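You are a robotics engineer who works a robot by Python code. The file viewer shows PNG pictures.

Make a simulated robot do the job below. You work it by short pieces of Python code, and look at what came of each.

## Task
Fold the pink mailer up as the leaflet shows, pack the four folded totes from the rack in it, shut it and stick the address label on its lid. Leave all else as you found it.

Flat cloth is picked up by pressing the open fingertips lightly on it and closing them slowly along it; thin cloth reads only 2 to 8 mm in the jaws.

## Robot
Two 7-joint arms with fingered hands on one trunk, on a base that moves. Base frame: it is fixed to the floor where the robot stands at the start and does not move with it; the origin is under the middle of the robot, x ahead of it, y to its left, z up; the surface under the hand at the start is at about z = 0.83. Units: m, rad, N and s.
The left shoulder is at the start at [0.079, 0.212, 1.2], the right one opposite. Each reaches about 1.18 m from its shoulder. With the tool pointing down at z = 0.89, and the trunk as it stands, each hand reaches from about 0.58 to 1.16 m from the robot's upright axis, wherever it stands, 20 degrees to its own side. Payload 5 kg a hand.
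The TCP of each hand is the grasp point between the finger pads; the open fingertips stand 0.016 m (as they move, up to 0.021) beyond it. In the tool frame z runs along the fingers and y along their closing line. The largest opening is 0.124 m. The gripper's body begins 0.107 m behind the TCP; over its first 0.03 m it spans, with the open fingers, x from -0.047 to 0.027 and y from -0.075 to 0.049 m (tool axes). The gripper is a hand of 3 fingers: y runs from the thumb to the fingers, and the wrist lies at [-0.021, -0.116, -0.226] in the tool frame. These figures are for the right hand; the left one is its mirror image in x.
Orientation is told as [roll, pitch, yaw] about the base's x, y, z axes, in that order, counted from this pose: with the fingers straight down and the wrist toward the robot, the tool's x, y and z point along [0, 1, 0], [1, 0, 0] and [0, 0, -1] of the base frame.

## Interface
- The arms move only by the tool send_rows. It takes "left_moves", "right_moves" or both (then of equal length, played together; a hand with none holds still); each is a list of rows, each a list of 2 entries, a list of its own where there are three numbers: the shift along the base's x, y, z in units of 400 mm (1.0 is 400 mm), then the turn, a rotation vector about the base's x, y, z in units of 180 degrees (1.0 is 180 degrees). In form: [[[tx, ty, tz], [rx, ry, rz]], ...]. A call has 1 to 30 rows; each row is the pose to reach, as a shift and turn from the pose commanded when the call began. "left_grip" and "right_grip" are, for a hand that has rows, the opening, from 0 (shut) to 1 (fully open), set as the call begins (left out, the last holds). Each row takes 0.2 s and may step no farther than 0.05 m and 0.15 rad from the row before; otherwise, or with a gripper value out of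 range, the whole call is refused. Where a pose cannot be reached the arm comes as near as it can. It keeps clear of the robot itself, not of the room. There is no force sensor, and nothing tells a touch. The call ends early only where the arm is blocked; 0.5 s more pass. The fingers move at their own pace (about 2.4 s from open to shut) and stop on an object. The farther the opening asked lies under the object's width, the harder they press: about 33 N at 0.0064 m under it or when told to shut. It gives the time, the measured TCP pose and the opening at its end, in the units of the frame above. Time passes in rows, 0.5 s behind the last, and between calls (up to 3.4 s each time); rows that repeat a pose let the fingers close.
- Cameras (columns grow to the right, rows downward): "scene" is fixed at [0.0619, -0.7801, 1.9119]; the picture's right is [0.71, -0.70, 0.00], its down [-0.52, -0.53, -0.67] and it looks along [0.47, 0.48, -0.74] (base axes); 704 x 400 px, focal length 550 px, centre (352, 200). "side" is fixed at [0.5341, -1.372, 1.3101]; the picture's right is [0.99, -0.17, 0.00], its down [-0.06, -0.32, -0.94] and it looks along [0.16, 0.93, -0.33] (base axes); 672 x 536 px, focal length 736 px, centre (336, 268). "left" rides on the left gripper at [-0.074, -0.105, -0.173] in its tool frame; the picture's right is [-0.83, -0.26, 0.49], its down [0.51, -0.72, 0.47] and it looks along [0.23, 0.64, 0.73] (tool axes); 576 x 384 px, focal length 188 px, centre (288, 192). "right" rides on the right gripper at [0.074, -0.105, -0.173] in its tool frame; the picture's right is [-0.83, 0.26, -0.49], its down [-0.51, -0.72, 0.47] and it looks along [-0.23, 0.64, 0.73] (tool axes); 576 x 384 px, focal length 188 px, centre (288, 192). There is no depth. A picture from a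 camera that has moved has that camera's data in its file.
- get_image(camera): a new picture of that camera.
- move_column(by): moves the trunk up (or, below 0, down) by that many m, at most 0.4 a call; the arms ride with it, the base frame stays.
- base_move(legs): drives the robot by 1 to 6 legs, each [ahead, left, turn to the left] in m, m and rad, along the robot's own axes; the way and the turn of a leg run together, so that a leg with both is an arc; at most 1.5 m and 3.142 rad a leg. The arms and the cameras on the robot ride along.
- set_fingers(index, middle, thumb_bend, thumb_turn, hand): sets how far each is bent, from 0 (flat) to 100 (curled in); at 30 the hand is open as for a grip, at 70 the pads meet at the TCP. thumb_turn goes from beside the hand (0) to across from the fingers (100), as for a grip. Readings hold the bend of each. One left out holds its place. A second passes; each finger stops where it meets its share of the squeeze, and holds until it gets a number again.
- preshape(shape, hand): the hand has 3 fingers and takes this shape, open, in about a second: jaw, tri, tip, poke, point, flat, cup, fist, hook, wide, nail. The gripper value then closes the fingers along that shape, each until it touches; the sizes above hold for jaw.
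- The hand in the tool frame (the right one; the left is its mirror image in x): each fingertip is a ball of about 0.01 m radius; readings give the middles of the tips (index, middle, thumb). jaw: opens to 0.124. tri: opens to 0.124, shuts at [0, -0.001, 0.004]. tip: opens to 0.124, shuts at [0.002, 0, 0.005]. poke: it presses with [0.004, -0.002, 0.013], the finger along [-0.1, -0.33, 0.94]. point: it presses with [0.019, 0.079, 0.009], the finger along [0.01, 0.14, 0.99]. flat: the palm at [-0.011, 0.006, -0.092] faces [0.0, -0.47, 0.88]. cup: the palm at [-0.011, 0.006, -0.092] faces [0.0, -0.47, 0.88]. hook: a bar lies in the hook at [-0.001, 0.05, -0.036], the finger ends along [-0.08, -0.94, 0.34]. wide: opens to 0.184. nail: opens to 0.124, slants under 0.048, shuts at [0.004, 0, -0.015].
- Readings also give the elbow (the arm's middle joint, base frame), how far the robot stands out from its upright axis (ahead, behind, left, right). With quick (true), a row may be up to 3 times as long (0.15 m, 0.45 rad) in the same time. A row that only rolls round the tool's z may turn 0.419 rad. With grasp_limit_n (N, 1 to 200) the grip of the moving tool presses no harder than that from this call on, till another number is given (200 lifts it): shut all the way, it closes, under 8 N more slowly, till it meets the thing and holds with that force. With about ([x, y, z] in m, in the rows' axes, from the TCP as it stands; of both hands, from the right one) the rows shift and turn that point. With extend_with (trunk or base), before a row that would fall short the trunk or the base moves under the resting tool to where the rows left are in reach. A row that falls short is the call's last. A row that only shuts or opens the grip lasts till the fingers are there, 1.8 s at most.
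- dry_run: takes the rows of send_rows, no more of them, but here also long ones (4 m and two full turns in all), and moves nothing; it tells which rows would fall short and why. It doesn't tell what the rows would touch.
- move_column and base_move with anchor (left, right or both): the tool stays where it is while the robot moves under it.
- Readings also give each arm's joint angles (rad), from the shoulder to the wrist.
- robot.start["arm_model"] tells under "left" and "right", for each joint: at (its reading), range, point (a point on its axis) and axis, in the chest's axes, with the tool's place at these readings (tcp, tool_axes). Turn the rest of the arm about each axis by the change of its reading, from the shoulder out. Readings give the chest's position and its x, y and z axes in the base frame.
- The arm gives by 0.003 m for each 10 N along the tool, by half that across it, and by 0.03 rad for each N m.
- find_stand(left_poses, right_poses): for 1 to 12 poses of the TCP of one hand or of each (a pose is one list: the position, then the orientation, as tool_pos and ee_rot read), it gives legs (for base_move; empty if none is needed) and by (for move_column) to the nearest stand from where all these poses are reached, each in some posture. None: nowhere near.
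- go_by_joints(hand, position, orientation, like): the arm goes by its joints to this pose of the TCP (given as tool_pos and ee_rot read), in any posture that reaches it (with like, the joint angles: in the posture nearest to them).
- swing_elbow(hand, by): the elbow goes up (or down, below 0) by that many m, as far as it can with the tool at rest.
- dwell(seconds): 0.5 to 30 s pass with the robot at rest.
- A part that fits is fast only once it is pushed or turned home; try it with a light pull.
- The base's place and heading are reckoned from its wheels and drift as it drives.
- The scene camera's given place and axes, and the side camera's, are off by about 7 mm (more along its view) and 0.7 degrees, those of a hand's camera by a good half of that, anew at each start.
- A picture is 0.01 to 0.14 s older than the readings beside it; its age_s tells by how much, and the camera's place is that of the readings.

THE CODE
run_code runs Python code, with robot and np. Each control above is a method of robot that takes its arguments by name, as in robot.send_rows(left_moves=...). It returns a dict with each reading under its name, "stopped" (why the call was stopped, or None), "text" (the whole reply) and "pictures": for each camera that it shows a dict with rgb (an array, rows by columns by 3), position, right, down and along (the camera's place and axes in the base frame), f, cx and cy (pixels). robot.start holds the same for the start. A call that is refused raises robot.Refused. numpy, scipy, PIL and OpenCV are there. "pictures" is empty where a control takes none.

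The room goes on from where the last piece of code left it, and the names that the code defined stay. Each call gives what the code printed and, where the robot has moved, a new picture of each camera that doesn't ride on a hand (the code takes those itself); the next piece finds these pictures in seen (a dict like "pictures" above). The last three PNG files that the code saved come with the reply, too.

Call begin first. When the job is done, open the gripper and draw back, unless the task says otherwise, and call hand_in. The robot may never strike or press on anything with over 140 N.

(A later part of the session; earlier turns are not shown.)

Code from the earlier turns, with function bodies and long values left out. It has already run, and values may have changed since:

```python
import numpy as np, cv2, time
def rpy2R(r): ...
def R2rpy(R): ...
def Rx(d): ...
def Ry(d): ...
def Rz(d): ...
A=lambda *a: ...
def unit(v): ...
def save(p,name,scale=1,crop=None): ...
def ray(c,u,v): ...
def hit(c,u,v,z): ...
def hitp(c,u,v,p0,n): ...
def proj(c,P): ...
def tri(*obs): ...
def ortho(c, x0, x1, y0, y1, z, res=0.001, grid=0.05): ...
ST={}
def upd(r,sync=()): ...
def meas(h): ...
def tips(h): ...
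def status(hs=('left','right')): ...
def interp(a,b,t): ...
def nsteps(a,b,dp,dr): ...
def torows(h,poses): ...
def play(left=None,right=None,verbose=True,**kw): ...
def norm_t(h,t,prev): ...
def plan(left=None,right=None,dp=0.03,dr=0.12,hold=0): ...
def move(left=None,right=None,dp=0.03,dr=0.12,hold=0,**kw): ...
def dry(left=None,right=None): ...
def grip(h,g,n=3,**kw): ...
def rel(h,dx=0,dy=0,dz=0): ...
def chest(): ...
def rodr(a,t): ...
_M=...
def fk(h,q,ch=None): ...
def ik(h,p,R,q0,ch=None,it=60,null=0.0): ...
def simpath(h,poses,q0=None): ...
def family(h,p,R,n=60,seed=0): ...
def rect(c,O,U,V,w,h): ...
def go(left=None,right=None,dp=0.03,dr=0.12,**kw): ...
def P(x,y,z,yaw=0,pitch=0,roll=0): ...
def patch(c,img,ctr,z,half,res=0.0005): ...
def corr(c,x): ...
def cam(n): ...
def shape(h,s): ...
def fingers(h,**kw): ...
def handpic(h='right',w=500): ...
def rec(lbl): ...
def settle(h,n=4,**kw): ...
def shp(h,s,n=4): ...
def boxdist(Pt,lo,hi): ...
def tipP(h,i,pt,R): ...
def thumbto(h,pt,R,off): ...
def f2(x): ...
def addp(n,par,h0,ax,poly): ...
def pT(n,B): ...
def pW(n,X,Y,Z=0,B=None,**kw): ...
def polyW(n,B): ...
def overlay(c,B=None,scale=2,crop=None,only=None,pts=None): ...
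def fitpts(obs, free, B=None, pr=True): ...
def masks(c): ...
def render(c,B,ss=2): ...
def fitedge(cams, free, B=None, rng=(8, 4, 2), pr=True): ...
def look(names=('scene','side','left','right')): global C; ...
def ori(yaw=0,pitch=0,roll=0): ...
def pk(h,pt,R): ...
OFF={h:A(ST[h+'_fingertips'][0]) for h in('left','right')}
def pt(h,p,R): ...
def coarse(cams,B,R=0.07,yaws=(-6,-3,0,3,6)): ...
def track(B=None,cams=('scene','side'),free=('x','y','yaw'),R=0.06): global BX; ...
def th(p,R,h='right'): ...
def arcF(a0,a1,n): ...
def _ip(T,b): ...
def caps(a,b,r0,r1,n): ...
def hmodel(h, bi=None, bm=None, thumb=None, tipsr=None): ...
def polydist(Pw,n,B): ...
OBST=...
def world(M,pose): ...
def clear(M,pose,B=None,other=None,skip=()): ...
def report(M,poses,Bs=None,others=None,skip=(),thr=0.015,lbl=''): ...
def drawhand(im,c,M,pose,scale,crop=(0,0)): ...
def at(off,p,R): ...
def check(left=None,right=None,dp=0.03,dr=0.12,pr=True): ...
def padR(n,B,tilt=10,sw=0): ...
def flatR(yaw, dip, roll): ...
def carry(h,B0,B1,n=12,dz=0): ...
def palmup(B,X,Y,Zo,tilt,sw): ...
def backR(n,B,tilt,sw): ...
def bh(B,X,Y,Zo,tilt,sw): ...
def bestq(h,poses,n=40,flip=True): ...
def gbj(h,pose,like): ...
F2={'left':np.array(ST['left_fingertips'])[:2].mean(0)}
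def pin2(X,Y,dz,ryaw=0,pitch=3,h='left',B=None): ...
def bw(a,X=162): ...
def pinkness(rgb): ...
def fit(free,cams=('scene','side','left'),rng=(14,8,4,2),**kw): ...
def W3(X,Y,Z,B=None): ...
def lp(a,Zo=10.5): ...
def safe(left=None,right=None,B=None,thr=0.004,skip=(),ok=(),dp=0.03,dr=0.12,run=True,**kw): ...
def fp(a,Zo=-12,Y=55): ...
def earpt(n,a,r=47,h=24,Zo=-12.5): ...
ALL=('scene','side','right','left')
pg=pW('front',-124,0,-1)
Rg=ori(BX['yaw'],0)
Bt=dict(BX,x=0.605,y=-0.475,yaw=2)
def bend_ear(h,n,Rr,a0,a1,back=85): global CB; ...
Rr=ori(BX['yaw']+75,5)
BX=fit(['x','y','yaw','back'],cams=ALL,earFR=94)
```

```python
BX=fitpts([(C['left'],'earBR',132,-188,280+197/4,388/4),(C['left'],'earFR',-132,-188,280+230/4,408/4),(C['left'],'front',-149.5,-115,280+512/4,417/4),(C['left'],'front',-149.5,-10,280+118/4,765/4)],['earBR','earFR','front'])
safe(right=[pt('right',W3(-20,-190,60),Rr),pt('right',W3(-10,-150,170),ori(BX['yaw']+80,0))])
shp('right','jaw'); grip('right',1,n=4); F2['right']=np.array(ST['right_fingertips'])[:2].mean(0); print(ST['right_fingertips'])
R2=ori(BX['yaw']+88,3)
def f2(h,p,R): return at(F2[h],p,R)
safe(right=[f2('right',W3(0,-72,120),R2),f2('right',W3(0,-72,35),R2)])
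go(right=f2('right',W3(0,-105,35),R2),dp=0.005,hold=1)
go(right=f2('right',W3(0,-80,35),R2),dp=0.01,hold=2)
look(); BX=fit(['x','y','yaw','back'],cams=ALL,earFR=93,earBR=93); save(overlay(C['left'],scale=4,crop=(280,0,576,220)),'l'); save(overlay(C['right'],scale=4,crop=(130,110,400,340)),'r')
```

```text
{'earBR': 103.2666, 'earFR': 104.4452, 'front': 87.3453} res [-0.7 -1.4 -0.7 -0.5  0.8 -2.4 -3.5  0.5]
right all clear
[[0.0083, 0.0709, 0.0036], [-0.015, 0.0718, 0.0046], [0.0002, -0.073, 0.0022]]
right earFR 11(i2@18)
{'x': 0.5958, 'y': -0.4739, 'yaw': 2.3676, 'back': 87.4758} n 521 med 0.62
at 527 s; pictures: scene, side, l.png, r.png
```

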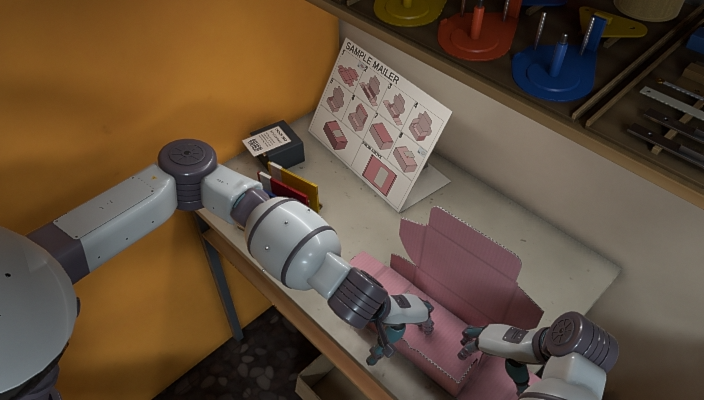

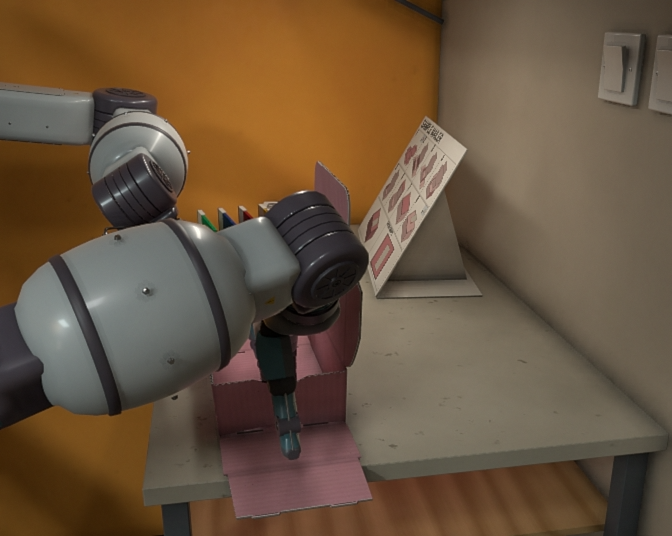

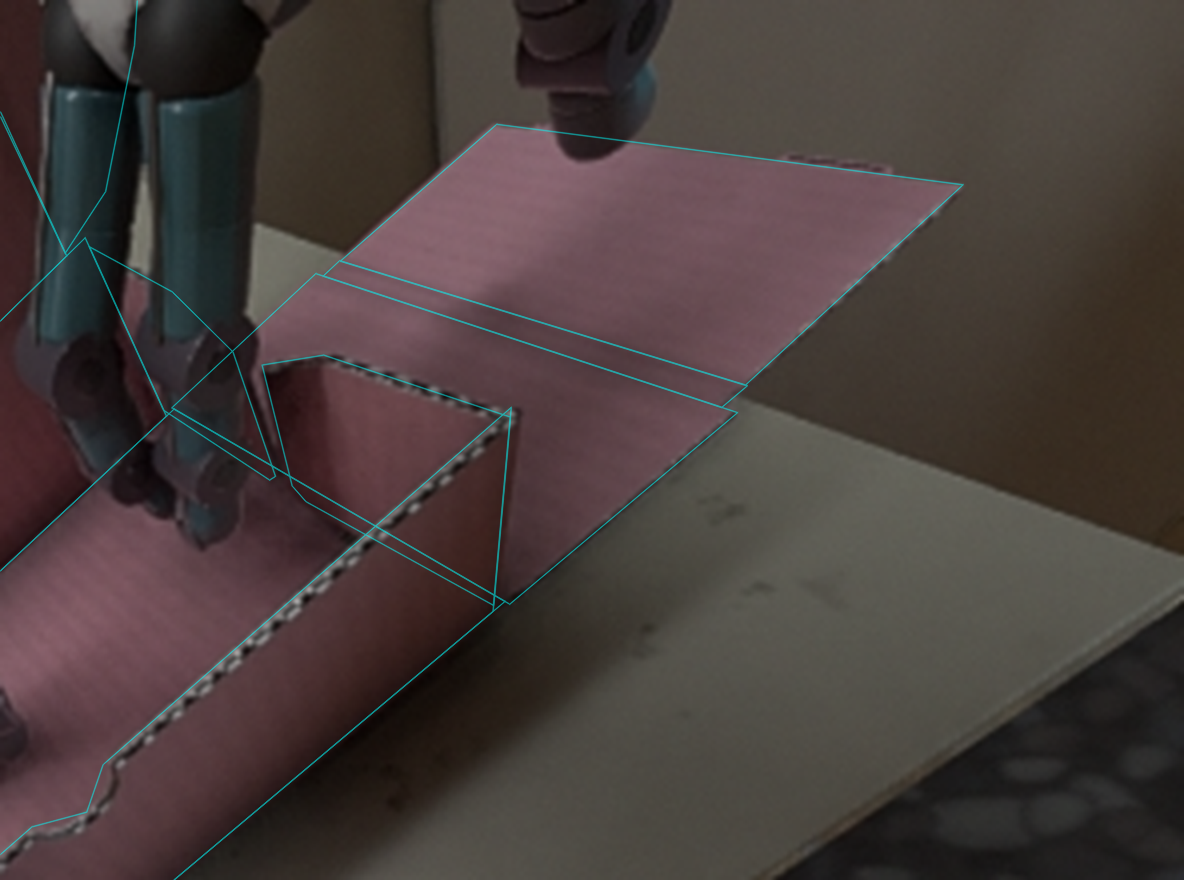

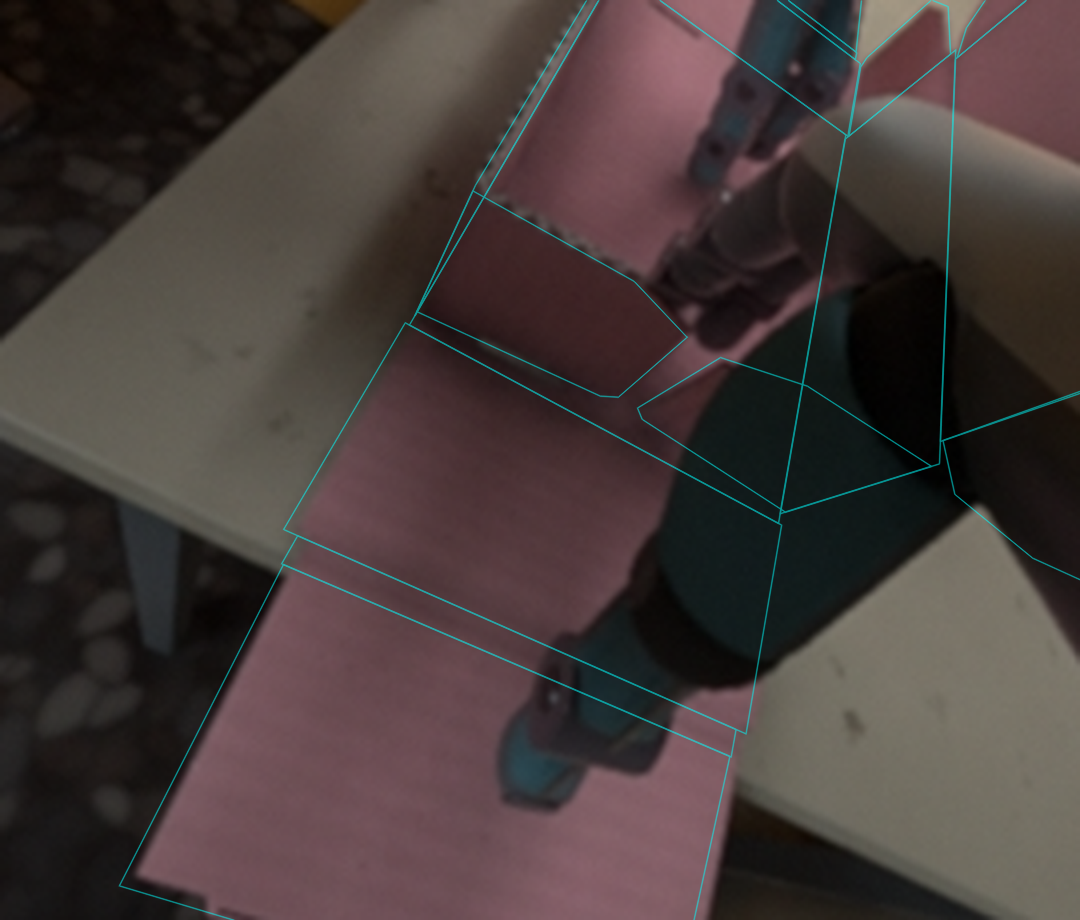

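```python
safe(right=[f2('right',W3(0,-75,125),R2)])
safe(left=[pin2(0,40,0.10,-12,7),pin2(-15,110,0.13,-40,5)],ok=('base','table'))
safe(right=[pin2(0,-30,0.11,12,7,'right'),pin2(0,-30,0.008,12,7,'right')]); move(right=pin2(0,-30,-0.007,12,7,'right'),dp=0.005,hold=1)
shp('left','point'); settle('left',index=0); upd(robot.dwell(seconds=0.5)); OFF['left']=A(ST['left_fingertips'][0]); ML=hmodel('left'); MR=hmodel('right'); status()
def earpt(n,a,r=48,h=15,Zo=-12.5):
    sx=-1 if n[3]=='F' else 1; sy=1 if n[4]=='L' else -1
    if a>90: r=(r+12.5*np.cos(np.radians(a)))/np.sin(np.radians(a))
    return pW(n,sx*(76.5+h),sy*(115+r),Zo,**{n:a})
al=np.linspace(0,130,14)
psB=[pt('left',earpt('earBL',a),ori(BX['yaw']-np.interp(a,[0,40,100],[88,84,72]),8)) for a in al]
report(ML,psB,[dict(BX,earBL=a) for a in al],others=(MR,meas('right')),skip=('itip','i3'),thr=0.02)
psF=[pt('left',earpt('earFL',a),ori(BX['yaw']-np.interp(a,[0,60,100],[60,60,68]),8)) for a in al]
report(ML,psF,[dict(BX,earFL=a,earBL=95) for a in al],others=(MR,meas('right')),skip=('itip','i3'),thr=0.02)
wB=[pt('left',W3(0,215,120),psB[0][1]),pt('left',W3(108,215,80),psB[0][1]),pt('left',earpt('earBL',0,Zo=-28),psB[0][1])]
safe(left=wB,run=False); check(left=wB+psB); check(left=[pt('left',W3(-100,200,100),psF[0][1])]+psF)
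```

```text
right all clear
left base 5(mtip@0); table 7(mtip@0)
right base 7(mtip@25); table 9(mtip@25)
left p [ 0.5157 -0.3246  0.9836] rpy [  0.    4.9 -37.4] err mm [-1.9 -0.4  1.1] deg [-0.  -0.1  0.3] gap 0.0691 bend [0.0, 100.0, 100.0, 87.0]
    q [2.056, 0.611, -1.475, 1.984, 1.187, -1.236, 0.771] elbow [0.3359, 0.1761, 1.1798]
right p [ 0.5299 -0.518   0.8569] rpy [-0.2  5.5 14. ] err mm [1.8 0.1 9.1] deg [ 0.2 -1.5 -0.3] gap 0.1215 bend [31.0, 30.0, 30.0, 97.0]
    q [1.396, 1.009, -0.948, 2.046, 0.92, -1.29, 0.668] elbow [0.1433, -0.8826, 1.0303]
 earBL -3(i2@0); innerL 16(ttip@1); table 17(ttip@0); sideL 18(i2@1); stripL 18(ttip@10)
 earFL 6(i2@0); table 17(ttip@0); innerL 18(ttip@8); sideL 18(ttip@12); stripL 18(ttip@10)
left table 6(itip@35)
left maxerr 0.0000 qend [ 1.87  0.52 -1.44  1.17  1.79 -1.19 -0.94] margin [0.92 0.92 1.09 0.56 1.03 0.73 2.04] 
   elbow min [0.28 0.14 1.11] max [0.34 0.25 1.18] wrist end [ 0.72 -0.1   1.07] rack 0.045 table 0.156 shelf 0.143
left maxerr 0.0001 qend [ 1.89  0.62 -1.53  1.63  1.51 -1.   -0.24] margin [0.92 0.92 1.03 0.56 1.03 0.73 2.04] 
   elbow min [0.28 0.14 1.11] max [0.34 0.25 1.18] wrist end [ 0.58 -0.17  1.07] rack 0.044 table 0.156 shelf 0.143
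left maxerr 0.0001 qend [ 1.89  0.69 -1.56  1.84  1.37 -0.99  0.01] margin [0.93 1.07 0.99 0.34 1.47 0.8  2.3 ] 
   elbow min [0.21 0.2  1.12] max [0.32 0.31 1.18] wrist end [ 0.51 -0.18  1.07] rack 0.055 table 0.157 shelf 0.180
at 548 s; pictures: scene, side
```

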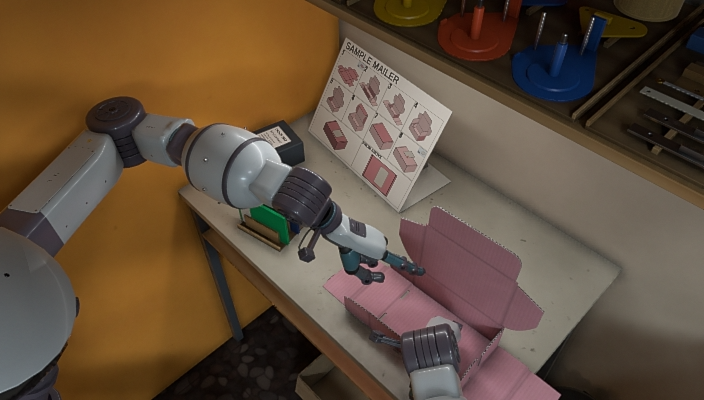

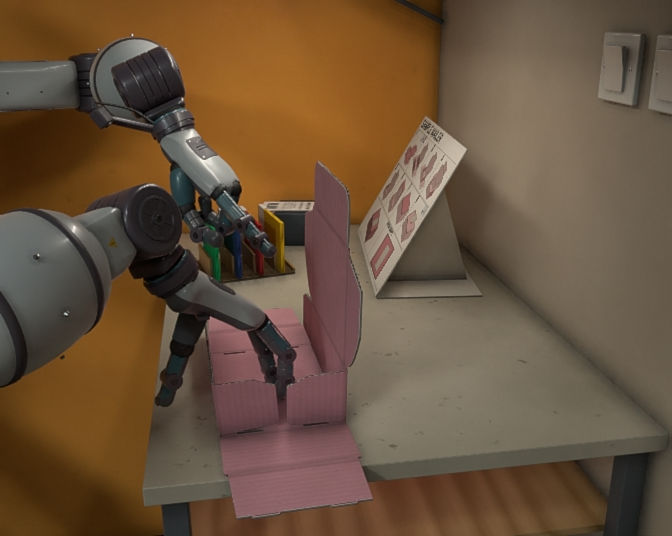

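```python
def swingsim(h,pose,q0,dz):
    q=np.array(q0,float); out=[]; z0=fk(h,q)[2][3][2]
    for i in range(200):
        pp,RR,pts,axs=fk(h,q); J=np.vstack([np.cross(axs,pp-pts).T,0.3*axs.T]); nv=np.linalg.svd(J)[2][-1]
        if i==0: s=np.sign((fk(h,q+0.01*nv)[2][3][2]-pts[3][2])*dz); nv=nv*s
        elif nv@pv<0: nv=-nv
        pv=nv; q,e=ik(h,*pose,q+0.05*nv); el=fk(h,q)[2][3]; out.append((q,el))
        if (el[2]-z0)/dz>=1: break
    return out
for dz in (0.12,0.2,0.26):
    o=swingsim('left',meas('left'),ST['left_joint angles'],dz); q=o[-1][0]; print(dz,len(o),q.round(2),o[-1][1].round(2),'max y',max(e[1] for _,e in o).round(3))
    for ps in (plan(left=wB+psB)['left'],plan(left=[pt('left',W3(-100,200,100),psF[0][1])]+psF)['left']):
        Q,E,W,err=simpath('left',ps,q); rg=_M['left'][5]; print('   ',err.max().round(4),E.min(0).round(2),E.max(0).round(2),np.minimum(Q-rg[:,0],rg[:,1]-Q).min(0).round(2))
```

```text
0.12 12 [ 2.38  0.58 -1.86  1.98  1.31 -0.96  0.88] [0.32 0.17 1.3 ] max y 0.177
    0.0001 [0.28 0.14 1.16] [0.35 0.25 1.3 ] [0.6  0.92 0.65 0.56 0.8  0.87 1.98]
    0.0001 [0.22 0.19 1.22] [0.32 0.3  1.3 ] [0.59 1.04 0.56 0.34 1.31 1.07 2.21]
0.2 20 [ 2.59  0.5  -2.11  1.98  1.39 -0.76  0.94] [0.31 0.14 1.38] max y 0.177
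    0.0001 [0.28 0.13 1.19] [0.36 0.24 1.37] [0.4  0.9  0.44 0.56 0.68 0.93 1.94]
    0.0002 [0.22 0.16 1.28] [0.33 0.28 1.38] [0.38 0.96 0.29 0.34 1.19 1.27 2.15]
0.26 27 [ 2.75  0.4  -2.31  1.98  1.47 -0.57  0.98] [0.29 0.09 1.45] max y 0.177
    0.0002 [0.28 0.12 1.21] [0.36 0.23 1.43] [0.25 0.86 0.24 0.56 0.61 0.97 1.91]
    0.0002 [0.23 0.11 1.33] [0.33 0.24 1.44] [0.21 0.85 0.07 0.34 1.07 1.46 2.1 ]
at 548 s; pictures: none, as the robot has not moved
```

```python
def famtab(h,pose,n=40,step=3):
    rg=_M[h][5]; out=[]
    for q,e in family(h,*pose,n=n):
        W=fk(h,q)[2][5]; t=np.linspace(0,1,9)[:,None]; F=e*(1-t)+W*t; rad=np.interp(t[:,0],[0,0.25,0.5,0.75,1],[0.075,0.07,0.085,0.075,0.06])
        out.append((e[2],e[1],(boxdist(F,*OBST['rack'])-rad).min(),(boxdist(F,*OBST['table'])-rad).min(),np.minimum(q-rg[:,0],rg[:,1]-q).min()))
    return ' | '.join('z%.2f y%.2f r%.2f m%.1f'%(a,b,min(c,d),m) for a,b,c,d,m in out[::step])
for lbl,p in (('B0',psB[0]),('B6',psB[6]),('B13',psB[13])):
    print(lbl,famtab('left',p,30))
for ry in(-30,-50):
  for a in(0,70,130):
    print('F',ry,a,famtab('left',pt('left',earpt('earFL',a),ori(BX['yaw']+ry,8)),30))
```

```text
B0 z0.90 y-0.08 r-0.04 m0.1 | z0.91 y-0.02 r-0.04 m0.2 | z0.94 y0.05 r-0.03 m0.3 | z0.95 y0.07 r-0.02 m0.4 | z0.97 y0.08 r-0.01 m0.4 | z0.98 y0.10 r-0.01 m0.5 | z0.99 y0.10 r-0.00 m0.5 | z1.01 y0.12 r0.01 m0.6 | z1.04 y0.13 r0.03 m0.7 | z1.10 y0.15 r0.06 m0.8
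B6 z0.85 y-0.08 r-0.02 m0.0 | z0.85 y-0.03 r-0.03 m0.1 | z0.88 y0.06 r-0.02 m0.3 | z0.91 y0.10 r-0.01 m0.4 | z0.93 y0.12 r-0.01 m0.5 | z0.94 y0.13 r-0.00 m0.5 | z0.95 y0.13 r-0.00 m0.5 | z0.99 y0.16 r0.01 m0.6 | z1.03 y0.18 r0.03 m0.7 | z1.09 y0.20 r0.05 m0.9
B13 z0.83 y-0.12 r0.03 m0.1 | z0.84 y-0.03 r-0.00 m0.2 | z0.87 y0.04 r-0.01 m0.3 | z0.88 y0.06 r-0.01 m0.4 | z0.90 y0.08 r-0.01 m0.4 | z0.92 y0.10 r-0.00 m0.5 | z0.93 y0.11 r0.00 m0.5 | z0.98 y0.14 r0.02 m0.7 | z1.03 y0.17 r0.04 m0.8 | z1.07 y0.18 r0.05 m0.9
F -30 0 z0.74 y-0.04 r0.16 m0.0 | z0.77 y0.04 r0.15 m0.1 | z0.79 y0.08 r0.15 m0.1 | z0.83 y0.14 r0.15 m0.2 | z0.83 y0.14 r0.15 m0.2 | z0.87 y0.18 r0.15 m0.2 | z0.94 y0.22 r0.14 m0.2 | z1.00 y0.24 r0.15 m0.2 | z1.08 y0.25 r0.15 m0.2 | z1.32 y0.18 r0.17 m0.0
F -30 70 z0.76 y-0.07 r0.12 m0.1 | z0.77 y-0.01 r0.12 m0.1 | z0.78 y0.02 r0.12 m0.1 | z0.81 y0.08 r0.12 m0.2 | z0.84 y0.11 r0.11 m0.3 | z0.85 y0.12 r0.11 m0.3 | z0.91 y0.17 r0.11 m0.4 | z0.95 y0.19 r0.11 m0.4 | z1.03 y0.22 r0.11 m0.4 | z1.15 y0.22 r0.13 m0.4
F -30 130 z0.76 y-0.11 r0.12 m0.1 | z0.78 y-0.25 r0.14 m0.0 | z0.78 y-0.02 r0.11 m0.1 | z0.80 y0.02 r0.11 m0.2 | z0.84 y0.07 r0.11 m0.2 | z0.86 y0.09 r0.10 m0.3 | z0.92 y0.13 r0.10 m0.4 | z0.94 y0.15 r0.10 m0.4 | z1.03 y0.17 r0.10 m0.4 | z1.16 y0.17 r0.13 m0.0
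F -50 0 z0.75 y-0.02 r0.11 m0.0 | z0.77 y0.04 r0.11 m0.1 | z0.79 y0.09 r0.11 m0.2 | z0.83 y0.14 r0.11 m0.3 | z0.87 y0.19 r0.11 m0.3 | z0.88 y0.20 r0.11 m0.3 | z0.96 y0.25 r0.11 m0.3 | z0.96 y0.25 r0.11 m0.3 | z1.08 y0.28 r0.12 m0.3 | z1.15 y0.28 r0.12 m0.3
F -50 70 z0.77 y-0.08 r0.08 m0.0 | z0.78 y0.00 r0.08 m0.1 | z0.81 y0.07 r0.07 m0.2 | z0.83 y0.11 r0.07 m0.3 | z0.87 y0.15 r0.07 m0.4 | z0.89 y0.17 r0.07 m0.5 | z0.91 y0.19 r0.07 m0.5 | z0.96 y0.22 r0.08 m0.5 | z1.04 y0.24 r0.09 m0.5 | z1.09 y0.25 r0.09 m0.5
F -50 130 z0.78 y-0.17 r0.10 m0.0 | z0.79 y-0.03 r0.08 m0.2 | z0.81 y0.03 r0.08 m0.2 | z0.83 y0.07 r0.07 m0.3 | z0.86 y0.10 r0.07 m0.4 | z0.89 y0.13 r0.07 m0.4 | z0.92 y0.15 r0.07 m0.5 | z0.95 y0.17 r0.07 m0.5 | z1.04 y0.20 r0.08 m0.5 | z1.11 y0.21 r0.09 m0.5
at 548 s; pictures: none, as the robot has not moved
```

```python
safe(left=P(0.47,-0.33,1.03,-10,0))
go(right=rel('right',0,0,0.10))
look(); BX=fit(['x','y','yaw','back'],cams=ALL)
pg=pW('front',-124,-20,-1); Rg=ori(BX['yaw'],0)
safe(right=(pg+A(0,0,0.075),Rg)); grip('right',0.35,n=8)
safe(right=(pg,Rg),dp=0.02); grip('right',0,n=8,grasp_limit_n=22)
Bt=dict(BX,x=0.64,y=-0.45,yaw=74); ps=carry('right',BX,Bt,dz=0.001)
Bs=[{k:BX[k]+(Bt[k]-BX[k])*t for k in BX} for t in np.linspace(0,1,13)[1:]]
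b=report(hmodel('left'),[meas('left')]*12,Bs,others=[(hmodel('right'),p) for p in ps],thr=0.06); check(right=ps); status()
```

```text
left all clear
{'x': 0.597, 'y': -0.4744, 'yaw': 2.3187, 'back': 87.7417} n 817 med 0.61
right all clear
right all clear
 tuck 5(itip@11); lid 7(itip@11); dustL 22(i2@11)
right maxerr 0.0000 qend [ 1.59  0.84 -0.96  1.48  1.68 -1.28 -0.82] margin [1.38 1.24 1.6  0.37 1.18 0.69 2.15] 
   elbow min [ 0.14 -0.89  1.04] max [ 0.23 -0.83  1.05] wrist end [ 0.63 -0.65  1.11] rack 0.421 table 0.170 shelf 0.219
   counter 0.210
left p [ 0.4707 -0.328   1.0298] rpy [  0.1  -0.2 -10. ] err mm [ 0.7  2.  -0.2] deg [ 0.  -0.2 -0. ] gap 0.0691 bend [0.0, 100.0, 100.0, 87.0]
    q [2.14, 0.559, -1.473, 2.171, 1.023, -1.559, 1.422] elbow [0.3469, 0.1521, 1.2187]
right p [ 0.5206 -0.4983  0.8793] rpy [0.2 0.2 2.3] err mm [ 2.4 -0.7 -0.1] deg [0.2 0.2 0. ] gap 0.001 bend [71.0, 71.0, 69.0, 100.0]
    q [1.401, 0.995, -0.955, 2.166, 0.744, -1.398, 0.974] elbow [0.1511, -0.8784, 1.0297]
at 561 s; pictures: scene, side
```

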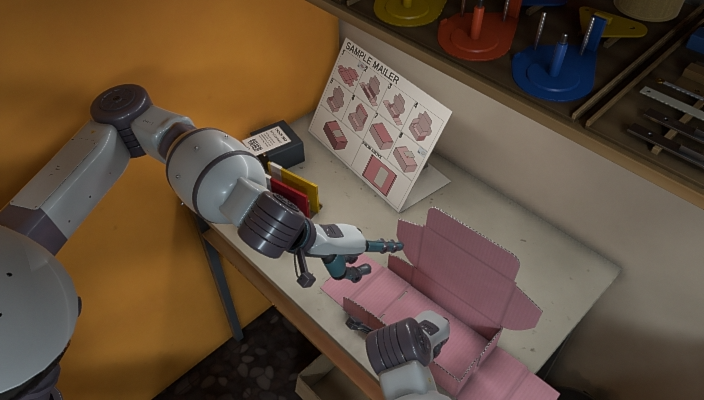

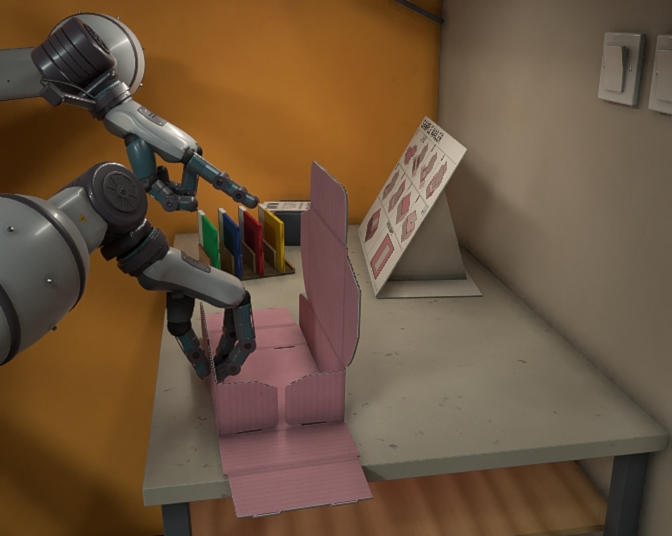

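```python
go(left=P(0.48,-0.33,1.16,-10,-12)); status(['left'])
b=report(hmodel('left'),[meas('left')]*12,Bs,others=[(hmodel('right'),p) for p in ps],thr=0.06)
assert min(d for d,l,i in b.values())>0.02
go(right=ps,dp=0.01,dr=0.06,hold=2)
look(); track(dict(Bt,yaw=70),R=0.02)
grip('right',0.35,n=6,grasp_limit_n=200); go(right=rel('right',0,0,0.08)); grip('right',1,n=8)
look(); BX=fit(['x','y','yaw','front','back','lid'],cams=ALL)
save(overlay(C['scene'],scale=4,crop=(300,180,600,400)),'s'); save(overlay(C['left']),'l')
```

```text
left p [ 0.478  -0.3308  1.1601] rpy [  0.2 -12.3 -10.1] err mm [-2.  -0.8  0.1] deg [ 0.1 -0.3 -0.1] gap 0.0691 bend [0.0, 100.0, 100.0, 87.0]
    q [2.292, 0.559, -1.365, 2.196, 1.025, -1.62, 1.412] elbow [0.3386, 0.1555, 1.279]
 all clear
{'x': 0.6379, 'y': -0.4575, 'yaw': 74.9773} n 307 med 0.51
{'x': 0.6361, 'y': -0.4574, 'yaw': 74.9355, 'front': 93.3976, 'back': 90.9868, 'lid': 0.698} n 708 med 0.44
at 581 s; pictures: scene, side, s.png, l.png
```

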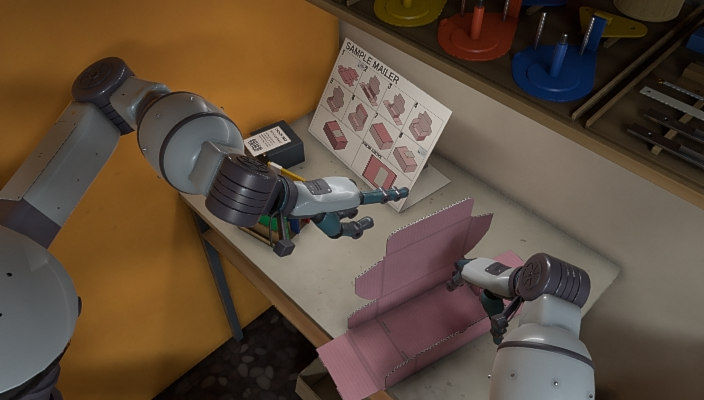

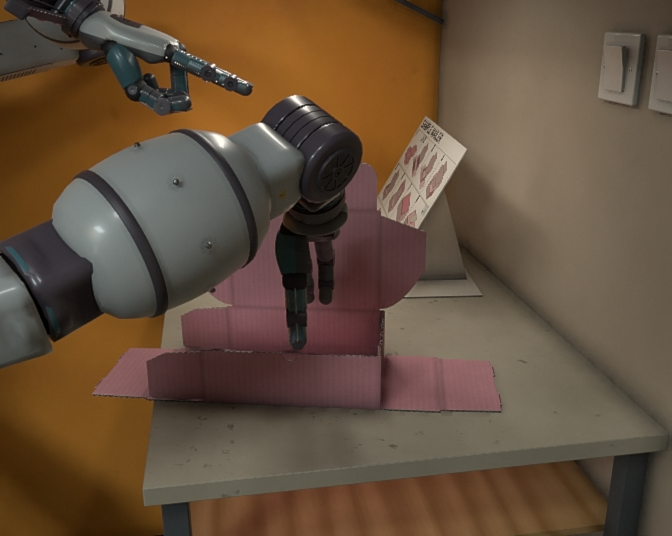

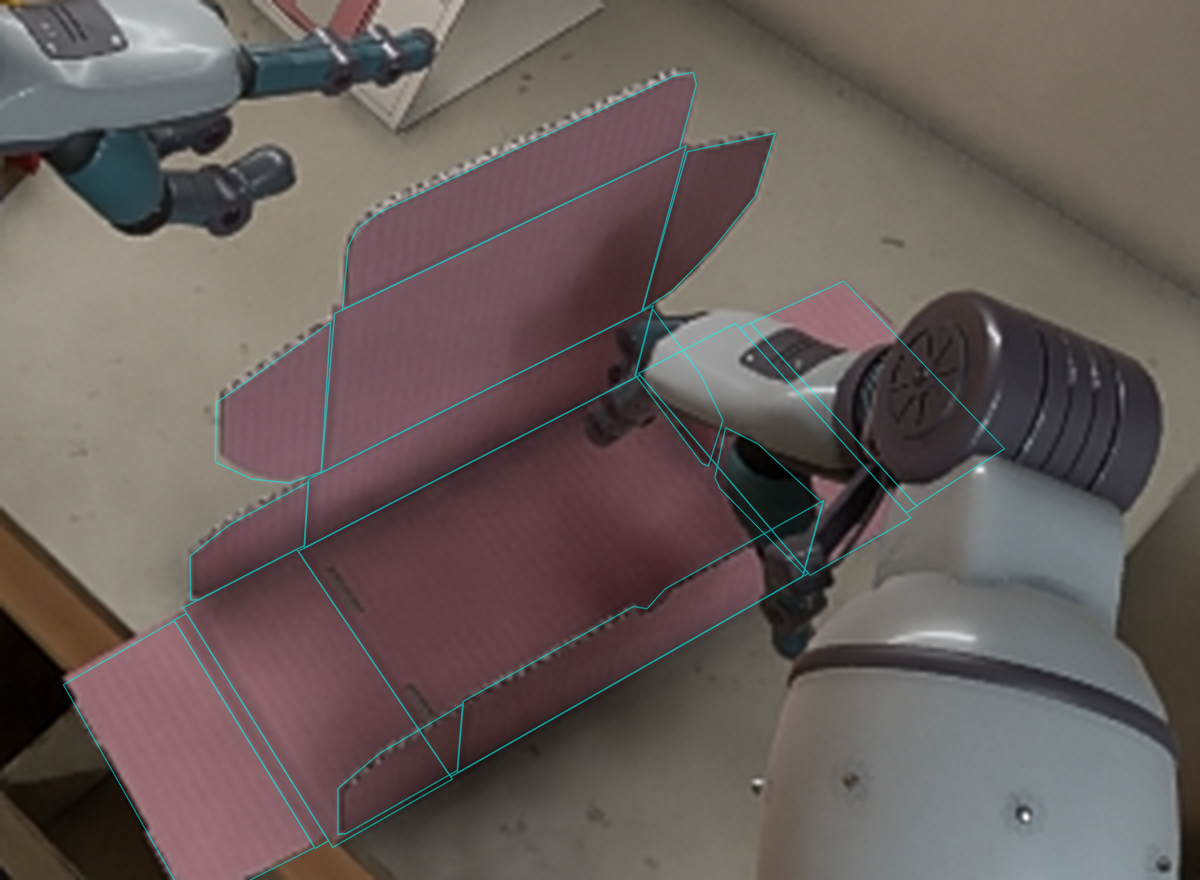

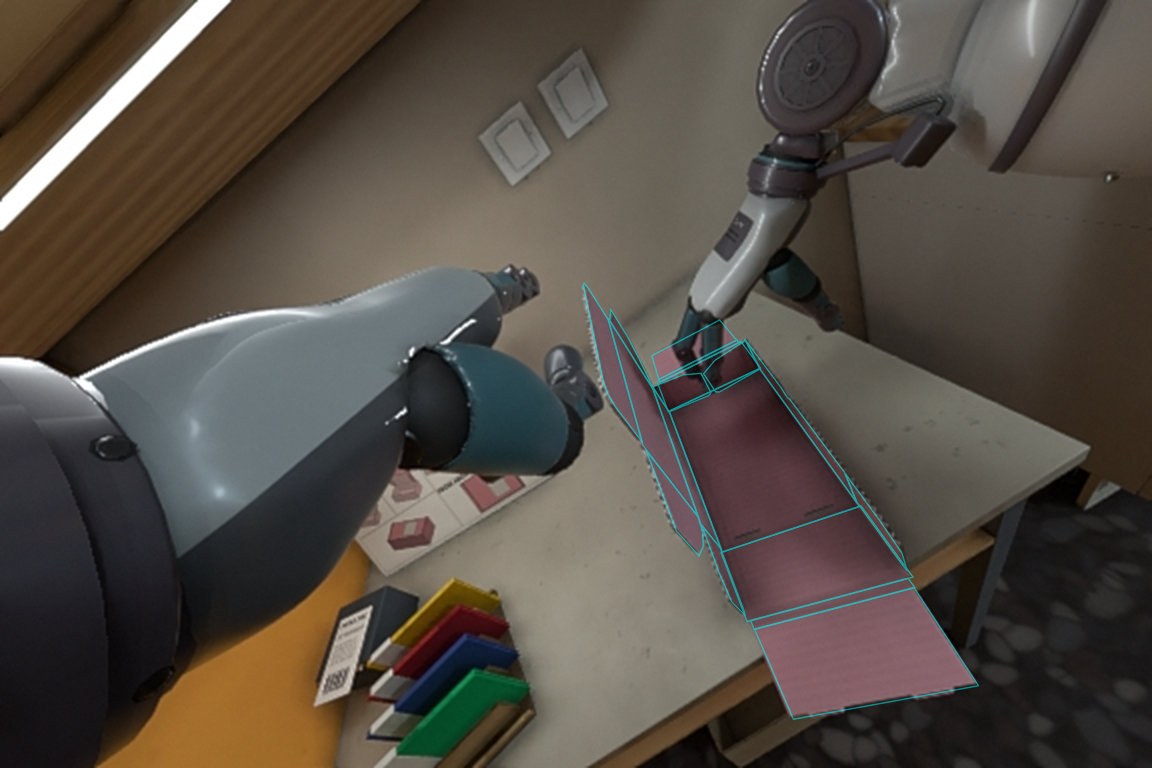

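```python
import inspect
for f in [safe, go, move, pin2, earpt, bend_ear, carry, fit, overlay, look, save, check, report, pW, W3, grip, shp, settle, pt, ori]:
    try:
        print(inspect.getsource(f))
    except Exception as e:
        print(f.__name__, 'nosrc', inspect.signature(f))
print(BX)
status()
```

```text
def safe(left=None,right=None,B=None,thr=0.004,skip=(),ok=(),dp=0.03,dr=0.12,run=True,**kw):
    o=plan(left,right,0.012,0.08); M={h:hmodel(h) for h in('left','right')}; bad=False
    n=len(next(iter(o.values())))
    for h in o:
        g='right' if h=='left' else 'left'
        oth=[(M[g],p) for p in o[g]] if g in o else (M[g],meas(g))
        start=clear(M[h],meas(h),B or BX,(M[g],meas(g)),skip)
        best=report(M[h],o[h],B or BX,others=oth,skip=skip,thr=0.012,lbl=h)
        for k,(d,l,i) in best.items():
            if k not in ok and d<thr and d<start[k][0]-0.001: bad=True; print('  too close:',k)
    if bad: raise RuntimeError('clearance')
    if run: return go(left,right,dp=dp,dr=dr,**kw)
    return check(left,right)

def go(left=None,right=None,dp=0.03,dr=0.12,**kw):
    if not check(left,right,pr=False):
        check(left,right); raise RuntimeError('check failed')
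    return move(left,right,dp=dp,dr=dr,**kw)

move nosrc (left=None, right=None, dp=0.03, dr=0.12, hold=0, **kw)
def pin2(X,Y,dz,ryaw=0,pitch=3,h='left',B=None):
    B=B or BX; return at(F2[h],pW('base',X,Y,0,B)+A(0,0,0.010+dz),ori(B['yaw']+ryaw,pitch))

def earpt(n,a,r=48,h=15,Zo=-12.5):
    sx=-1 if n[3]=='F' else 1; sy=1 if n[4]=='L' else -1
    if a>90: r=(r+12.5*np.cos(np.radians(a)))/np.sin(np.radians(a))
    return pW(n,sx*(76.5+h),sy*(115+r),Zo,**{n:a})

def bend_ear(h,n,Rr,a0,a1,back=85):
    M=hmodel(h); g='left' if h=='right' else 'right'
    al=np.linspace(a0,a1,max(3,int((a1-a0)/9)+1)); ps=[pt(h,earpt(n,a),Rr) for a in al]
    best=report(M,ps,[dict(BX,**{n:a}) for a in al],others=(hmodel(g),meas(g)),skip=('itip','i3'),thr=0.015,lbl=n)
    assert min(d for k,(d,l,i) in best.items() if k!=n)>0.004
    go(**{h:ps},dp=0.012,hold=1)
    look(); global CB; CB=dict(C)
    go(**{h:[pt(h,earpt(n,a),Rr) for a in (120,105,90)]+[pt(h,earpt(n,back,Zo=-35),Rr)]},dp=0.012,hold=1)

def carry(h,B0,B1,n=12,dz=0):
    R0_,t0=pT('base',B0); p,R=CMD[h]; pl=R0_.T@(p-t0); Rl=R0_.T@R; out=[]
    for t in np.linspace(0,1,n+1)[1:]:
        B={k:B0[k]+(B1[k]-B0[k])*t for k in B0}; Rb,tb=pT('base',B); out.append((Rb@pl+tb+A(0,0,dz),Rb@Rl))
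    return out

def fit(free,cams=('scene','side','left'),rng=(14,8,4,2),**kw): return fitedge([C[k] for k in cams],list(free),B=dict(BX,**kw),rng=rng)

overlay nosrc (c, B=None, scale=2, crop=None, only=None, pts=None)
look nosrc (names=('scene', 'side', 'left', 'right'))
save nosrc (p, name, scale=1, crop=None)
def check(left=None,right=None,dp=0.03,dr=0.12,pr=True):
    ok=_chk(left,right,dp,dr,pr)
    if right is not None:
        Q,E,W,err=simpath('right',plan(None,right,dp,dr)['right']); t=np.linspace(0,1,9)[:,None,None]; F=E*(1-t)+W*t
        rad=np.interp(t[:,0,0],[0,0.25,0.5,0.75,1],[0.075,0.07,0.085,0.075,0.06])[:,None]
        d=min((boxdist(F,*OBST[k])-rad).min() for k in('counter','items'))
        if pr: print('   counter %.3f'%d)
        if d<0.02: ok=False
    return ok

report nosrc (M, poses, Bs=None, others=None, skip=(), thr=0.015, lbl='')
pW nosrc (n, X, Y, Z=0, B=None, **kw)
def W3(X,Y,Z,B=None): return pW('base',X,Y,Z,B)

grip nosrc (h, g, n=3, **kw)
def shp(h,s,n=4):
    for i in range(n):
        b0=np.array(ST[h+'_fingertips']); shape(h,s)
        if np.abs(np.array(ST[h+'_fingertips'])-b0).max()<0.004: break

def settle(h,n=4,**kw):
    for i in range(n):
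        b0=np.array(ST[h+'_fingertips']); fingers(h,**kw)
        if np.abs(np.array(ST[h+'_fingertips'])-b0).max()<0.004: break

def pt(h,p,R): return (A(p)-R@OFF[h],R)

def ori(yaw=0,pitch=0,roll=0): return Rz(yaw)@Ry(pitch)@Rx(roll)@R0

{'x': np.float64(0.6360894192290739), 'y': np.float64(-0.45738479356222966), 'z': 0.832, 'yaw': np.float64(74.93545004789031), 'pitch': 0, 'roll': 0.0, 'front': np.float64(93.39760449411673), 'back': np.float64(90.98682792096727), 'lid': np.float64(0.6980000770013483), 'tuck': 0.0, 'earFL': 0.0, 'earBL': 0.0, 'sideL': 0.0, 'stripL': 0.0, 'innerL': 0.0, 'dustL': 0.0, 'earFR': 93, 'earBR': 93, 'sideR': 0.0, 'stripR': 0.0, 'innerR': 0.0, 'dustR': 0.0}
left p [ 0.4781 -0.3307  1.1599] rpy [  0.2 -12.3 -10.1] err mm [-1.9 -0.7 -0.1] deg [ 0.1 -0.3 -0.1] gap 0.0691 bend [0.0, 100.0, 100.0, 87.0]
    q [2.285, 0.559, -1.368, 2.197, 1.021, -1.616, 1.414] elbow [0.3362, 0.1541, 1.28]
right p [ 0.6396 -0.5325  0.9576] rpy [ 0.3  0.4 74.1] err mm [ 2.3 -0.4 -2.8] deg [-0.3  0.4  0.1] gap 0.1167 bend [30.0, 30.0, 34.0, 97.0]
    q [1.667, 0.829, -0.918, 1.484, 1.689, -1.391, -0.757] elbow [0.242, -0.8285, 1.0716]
at 581 s; pictures: none, as the robot has not moved
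```

```python
look()
save(overlay(C['scene'],BX,scale=2),'a.png') if False else None
import inspect
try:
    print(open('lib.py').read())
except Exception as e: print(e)
```

```text
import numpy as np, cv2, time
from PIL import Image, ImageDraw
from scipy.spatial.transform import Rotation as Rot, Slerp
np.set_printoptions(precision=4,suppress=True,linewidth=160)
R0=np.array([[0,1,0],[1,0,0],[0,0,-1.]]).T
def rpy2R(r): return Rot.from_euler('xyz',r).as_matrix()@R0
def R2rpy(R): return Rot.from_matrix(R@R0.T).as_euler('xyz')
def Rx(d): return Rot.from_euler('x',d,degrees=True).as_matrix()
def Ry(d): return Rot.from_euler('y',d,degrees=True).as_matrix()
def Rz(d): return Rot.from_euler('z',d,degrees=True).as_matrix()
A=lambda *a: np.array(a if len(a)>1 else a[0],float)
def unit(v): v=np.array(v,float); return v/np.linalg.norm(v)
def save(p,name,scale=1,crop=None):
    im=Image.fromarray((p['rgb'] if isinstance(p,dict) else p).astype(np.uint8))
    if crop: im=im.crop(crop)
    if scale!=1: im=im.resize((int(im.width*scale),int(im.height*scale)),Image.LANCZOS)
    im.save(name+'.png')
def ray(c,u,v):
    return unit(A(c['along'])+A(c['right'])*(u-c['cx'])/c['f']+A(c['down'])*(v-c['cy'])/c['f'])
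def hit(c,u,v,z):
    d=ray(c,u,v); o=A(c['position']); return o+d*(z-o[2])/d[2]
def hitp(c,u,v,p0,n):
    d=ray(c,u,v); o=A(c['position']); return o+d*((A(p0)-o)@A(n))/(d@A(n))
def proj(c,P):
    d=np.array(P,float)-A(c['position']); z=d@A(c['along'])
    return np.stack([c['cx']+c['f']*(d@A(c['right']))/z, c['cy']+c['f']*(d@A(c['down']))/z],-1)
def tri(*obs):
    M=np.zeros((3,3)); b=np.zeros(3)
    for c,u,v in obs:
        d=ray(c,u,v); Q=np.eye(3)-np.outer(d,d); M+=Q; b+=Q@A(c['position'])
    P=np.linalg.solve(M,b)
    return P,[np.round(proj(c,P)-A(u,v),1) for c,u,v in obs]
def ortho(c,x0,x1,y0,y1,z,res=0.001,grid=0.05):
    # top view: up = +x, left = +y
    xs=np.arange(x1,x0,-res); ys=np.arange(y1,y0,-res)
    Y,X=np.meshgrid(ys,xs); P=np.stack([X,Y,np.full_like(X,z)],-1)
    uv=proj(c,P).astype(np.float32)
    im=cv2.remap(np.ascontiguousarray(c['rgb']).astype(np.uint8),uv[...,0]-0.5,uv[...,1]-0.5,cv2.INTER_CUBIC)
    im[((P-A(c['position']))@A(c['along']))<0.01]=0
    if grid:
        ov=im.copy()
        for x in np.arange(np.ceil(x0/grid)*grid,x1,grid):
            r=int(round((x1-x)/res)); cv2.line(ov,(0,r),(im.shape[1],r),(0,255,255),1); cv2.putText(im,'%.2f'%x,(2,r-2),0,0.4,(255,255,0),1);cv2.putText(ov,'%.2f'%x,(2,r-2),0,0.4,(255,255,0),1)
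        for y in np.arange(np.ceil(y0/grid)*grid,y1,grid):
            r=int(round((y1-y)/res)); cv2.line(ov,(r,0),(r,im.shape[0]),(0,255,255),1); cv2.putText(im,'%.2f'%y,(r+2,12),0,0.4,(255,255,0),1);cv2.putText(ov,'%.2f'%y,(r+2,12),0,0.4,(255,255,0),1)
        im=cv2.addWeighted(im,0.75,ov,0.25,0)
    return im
at 584 s; pictures: none, as the robot has not moved
```

```python
r=overlay(C['scene'],BX,scale=2); print(type(r))
save(r,'a'); save(overlay(C['side'],BX,scale=2),'b'); save(overlay(C['left'],BX,scale=2),'c')
import os; print(os.listdir('.'))
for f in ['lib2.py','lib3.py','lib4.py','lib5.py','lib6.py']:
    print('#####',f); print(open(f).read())
```

```text
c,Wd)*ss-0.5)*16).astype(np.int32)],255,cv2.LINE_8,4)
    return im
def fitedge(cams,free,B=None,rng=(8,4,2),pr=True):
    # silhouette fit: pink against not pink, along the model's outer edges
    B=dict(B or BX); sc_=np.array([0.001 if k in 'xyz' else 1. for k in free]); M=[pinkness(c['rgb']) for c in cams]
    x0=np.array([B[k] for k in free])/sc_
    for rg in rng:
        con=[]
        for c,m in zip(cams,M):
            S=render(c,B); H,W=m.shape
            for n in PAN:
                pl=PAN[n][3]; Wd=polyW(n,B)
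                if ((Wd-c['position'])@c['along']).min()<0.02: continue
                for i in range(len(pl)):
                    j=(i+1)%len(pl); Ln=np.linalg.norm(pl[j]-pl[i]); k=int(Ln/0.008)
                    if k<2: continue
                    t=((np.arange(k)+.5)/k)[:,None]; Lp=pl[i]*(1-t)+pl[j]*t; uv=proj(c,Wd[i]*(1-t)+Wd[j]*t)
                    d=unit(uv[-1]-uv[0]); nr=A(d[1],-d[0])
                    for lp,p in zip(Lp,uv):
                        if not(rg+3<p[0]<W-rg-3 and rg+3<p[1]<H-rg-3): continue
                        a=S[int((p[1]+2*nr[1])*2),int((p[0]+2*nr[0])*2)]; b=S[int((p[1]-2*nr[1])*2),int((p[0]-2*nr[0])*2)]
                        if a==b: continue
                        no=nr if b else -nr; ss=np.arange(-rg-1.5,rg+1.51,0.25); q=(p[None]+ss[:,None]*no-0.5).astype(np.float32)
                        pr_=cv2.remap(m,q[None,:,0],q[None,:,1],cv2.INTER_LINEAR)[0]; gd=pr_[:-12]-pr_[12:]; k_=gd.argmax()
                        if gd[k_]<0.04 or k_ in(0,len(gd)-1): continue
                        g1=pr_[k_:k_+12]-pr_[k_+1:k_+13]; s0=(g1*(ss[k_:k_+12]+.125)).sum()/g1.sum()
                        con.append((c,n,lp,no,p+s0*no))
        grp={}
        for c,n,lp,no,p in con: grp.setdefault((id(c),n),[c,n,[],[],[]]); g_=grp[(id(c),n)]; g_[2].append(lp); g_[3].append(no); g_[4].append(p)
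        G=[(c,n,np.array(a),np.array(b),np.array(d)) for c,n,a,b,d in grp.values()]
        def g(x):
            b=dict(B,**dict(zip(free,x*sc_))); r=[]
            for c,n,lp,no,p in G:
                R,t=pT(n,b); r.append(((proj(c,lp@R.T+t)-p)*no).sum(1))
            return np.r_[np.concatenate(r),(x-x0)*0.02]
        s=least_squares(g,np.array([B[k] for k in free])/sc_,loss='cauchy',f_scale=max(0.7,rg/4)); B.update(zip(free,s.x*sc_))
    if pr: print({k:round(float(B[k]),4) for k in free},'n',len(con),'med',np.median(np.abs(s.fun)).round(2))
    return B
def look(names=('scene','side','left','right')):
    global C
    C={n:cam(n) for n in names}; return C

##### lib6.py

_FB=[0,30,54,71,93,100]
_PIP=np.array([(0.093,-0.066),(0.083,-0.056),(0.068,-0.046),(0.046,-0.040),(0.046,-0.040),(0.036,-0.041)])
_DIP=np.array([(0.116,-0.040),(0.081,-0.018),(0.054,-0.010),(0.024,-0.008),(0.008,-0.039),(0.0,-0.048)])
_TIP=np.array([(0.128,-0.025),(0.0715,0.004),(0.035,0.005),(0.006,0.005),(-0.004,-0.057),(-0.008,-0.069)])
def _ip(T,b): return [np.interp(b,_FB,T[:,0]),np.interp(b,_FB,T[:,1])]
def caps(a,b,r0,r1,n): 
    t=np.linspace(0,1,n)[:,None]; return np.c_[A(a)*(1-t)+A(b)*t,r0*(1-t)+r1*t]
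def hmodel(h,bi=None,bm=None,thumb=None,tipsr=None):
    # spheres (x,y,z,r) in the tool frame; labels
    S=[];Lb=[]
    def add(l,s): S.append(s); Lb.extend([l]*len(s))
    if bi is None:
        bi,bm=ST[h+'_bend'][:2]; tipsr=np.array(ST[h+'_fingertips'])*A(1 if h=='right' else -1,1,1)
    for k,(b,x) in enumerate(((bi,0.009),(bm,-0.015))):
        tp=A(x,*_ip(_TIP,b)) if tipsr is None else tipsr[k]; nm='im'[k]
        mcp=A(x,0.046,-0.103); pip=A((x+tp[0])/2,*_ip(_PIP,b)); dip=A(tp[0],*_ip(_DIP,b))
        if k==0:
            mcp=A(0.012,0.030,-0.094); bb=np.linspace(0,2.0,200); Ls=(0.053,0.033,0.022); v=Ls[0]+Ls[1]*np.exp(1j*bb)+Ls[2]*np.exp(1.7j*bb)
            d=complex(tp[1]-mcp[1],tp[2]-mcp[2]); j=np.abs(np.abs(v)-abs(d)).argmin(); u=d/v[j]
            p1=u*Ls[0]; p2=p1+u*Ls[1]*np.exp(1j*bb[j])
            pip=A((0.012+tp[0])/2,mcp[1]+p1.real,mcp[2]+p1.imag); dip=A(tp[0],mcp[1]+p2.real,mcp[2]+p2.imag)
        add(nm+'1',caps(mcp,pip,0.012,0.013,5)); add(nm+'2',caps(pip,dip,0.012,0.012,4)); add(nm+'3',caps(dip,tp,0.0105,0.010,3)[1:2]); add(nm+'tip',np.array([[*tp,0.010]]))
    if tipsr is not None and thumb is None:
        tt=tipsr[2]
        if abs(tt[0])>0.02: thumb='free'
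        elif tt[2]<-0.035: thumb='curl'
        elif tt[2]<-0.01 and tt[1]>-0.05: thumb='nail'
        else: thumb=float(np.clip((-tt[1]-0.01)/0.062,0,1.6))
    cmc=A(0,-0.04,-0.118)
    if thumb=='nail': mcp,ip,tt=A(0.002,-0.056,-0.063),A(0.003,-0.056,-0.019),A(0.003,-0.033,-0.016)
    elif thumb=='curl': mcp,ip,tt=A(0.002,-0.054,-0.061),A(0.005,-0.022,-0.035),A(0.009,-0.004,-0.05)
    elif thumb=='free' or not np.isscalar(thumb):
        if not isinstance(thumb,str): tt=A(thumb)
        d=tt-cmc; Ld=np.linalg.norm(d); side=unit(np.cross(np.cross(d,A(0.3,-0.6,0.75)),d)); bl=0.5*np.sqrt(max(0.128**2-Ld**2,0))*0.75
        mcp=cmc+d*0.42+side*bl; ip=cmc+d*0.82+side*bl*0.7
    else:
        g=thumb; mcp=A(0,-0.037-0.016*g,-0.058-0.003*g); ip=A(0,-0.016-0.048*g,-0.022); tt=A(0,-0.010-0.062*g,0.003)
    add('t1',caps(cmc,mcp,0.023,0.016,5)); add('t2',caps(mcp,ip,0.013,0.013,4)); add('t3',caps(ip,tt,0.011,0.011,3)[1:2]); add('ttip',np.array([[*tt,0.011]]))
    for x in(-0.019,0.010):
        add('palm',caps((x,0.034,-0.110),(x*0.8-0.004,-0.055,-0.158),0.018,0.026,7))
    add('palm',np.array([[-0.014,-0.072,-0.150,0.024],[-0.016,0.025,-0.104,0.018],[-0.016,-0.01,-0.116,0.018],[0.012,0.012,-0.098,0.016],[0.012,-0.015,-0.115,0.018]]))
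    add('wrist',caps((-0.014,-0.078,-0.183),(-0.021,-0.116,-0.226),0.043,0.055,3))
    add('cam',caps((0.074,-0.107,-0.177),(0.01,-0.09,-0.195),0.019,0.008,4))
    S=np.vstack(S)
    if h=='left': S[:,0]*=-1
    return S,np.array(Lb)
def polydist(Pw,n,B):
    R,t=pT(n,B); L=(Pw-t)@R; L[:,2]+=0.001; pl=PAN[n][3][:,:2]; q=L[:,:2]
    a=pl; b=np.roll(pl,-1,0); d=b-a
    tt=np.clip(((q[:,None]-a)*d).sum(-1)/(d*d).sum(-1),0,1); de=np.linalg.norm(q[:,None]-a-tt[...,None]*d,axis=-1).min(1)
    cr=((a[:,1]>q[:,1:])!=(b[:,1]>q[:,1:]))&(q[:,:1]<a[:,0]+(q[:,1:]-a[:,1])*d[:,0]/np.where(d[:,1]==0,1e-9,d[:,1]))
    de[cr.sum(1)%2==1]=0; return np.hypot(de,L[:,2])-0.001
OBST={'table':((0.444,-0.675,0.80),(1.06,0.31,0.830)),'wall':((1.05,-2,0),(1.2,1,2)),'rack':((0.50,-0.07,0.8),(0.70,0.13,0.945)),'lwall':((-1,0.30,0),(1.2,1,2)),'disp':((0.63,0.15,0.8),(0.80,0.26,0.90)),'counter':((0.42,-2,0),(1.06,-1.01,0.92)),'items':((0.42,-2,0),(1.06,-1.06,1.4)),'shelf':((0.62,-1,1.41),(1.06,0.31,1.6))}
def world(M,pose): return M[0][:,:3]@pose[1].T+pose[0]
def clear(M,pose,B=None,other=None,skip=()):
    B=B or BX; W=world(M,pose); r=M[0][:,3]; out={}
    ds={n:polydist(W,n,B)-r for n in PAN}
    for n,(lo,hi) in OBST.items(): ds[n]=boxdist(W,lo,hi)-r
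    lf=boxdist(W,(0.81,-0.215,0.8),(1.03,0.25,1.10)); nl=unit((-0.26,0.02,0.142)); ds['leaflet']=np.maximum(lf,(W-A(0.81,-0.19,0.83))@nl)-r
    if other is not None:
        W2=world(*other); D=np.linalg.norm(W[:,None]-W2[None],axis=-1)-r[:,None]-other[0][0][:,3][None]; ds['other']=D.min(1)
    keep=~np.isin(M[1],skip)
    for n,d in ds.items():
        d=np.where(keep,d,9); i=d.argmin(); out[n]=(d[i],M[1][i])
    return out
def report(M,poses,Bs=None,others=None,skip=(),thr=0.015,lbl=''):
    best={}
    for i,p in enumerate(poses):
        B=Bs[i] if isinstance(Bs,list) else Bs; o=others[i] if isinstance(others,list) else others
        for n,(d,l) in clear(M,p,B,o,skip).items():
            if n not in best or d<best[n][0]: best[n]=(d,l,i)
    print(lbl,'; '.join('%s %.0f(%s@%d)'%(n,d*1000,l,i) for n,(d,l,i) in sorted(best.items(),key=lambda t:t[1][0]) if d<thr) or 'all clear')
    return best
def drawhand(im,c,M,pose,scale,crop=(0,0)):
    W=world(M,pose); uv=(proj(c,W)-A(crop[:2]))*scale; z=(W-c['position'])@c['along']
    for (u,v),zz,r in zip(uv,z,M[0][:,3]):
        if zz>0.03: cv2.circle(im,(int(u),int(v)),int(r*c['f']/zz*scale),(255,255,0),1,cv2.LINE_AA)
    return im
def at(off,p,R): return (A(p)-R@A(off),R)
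at 584 s; pictures: a.png, b.png, c.png
```

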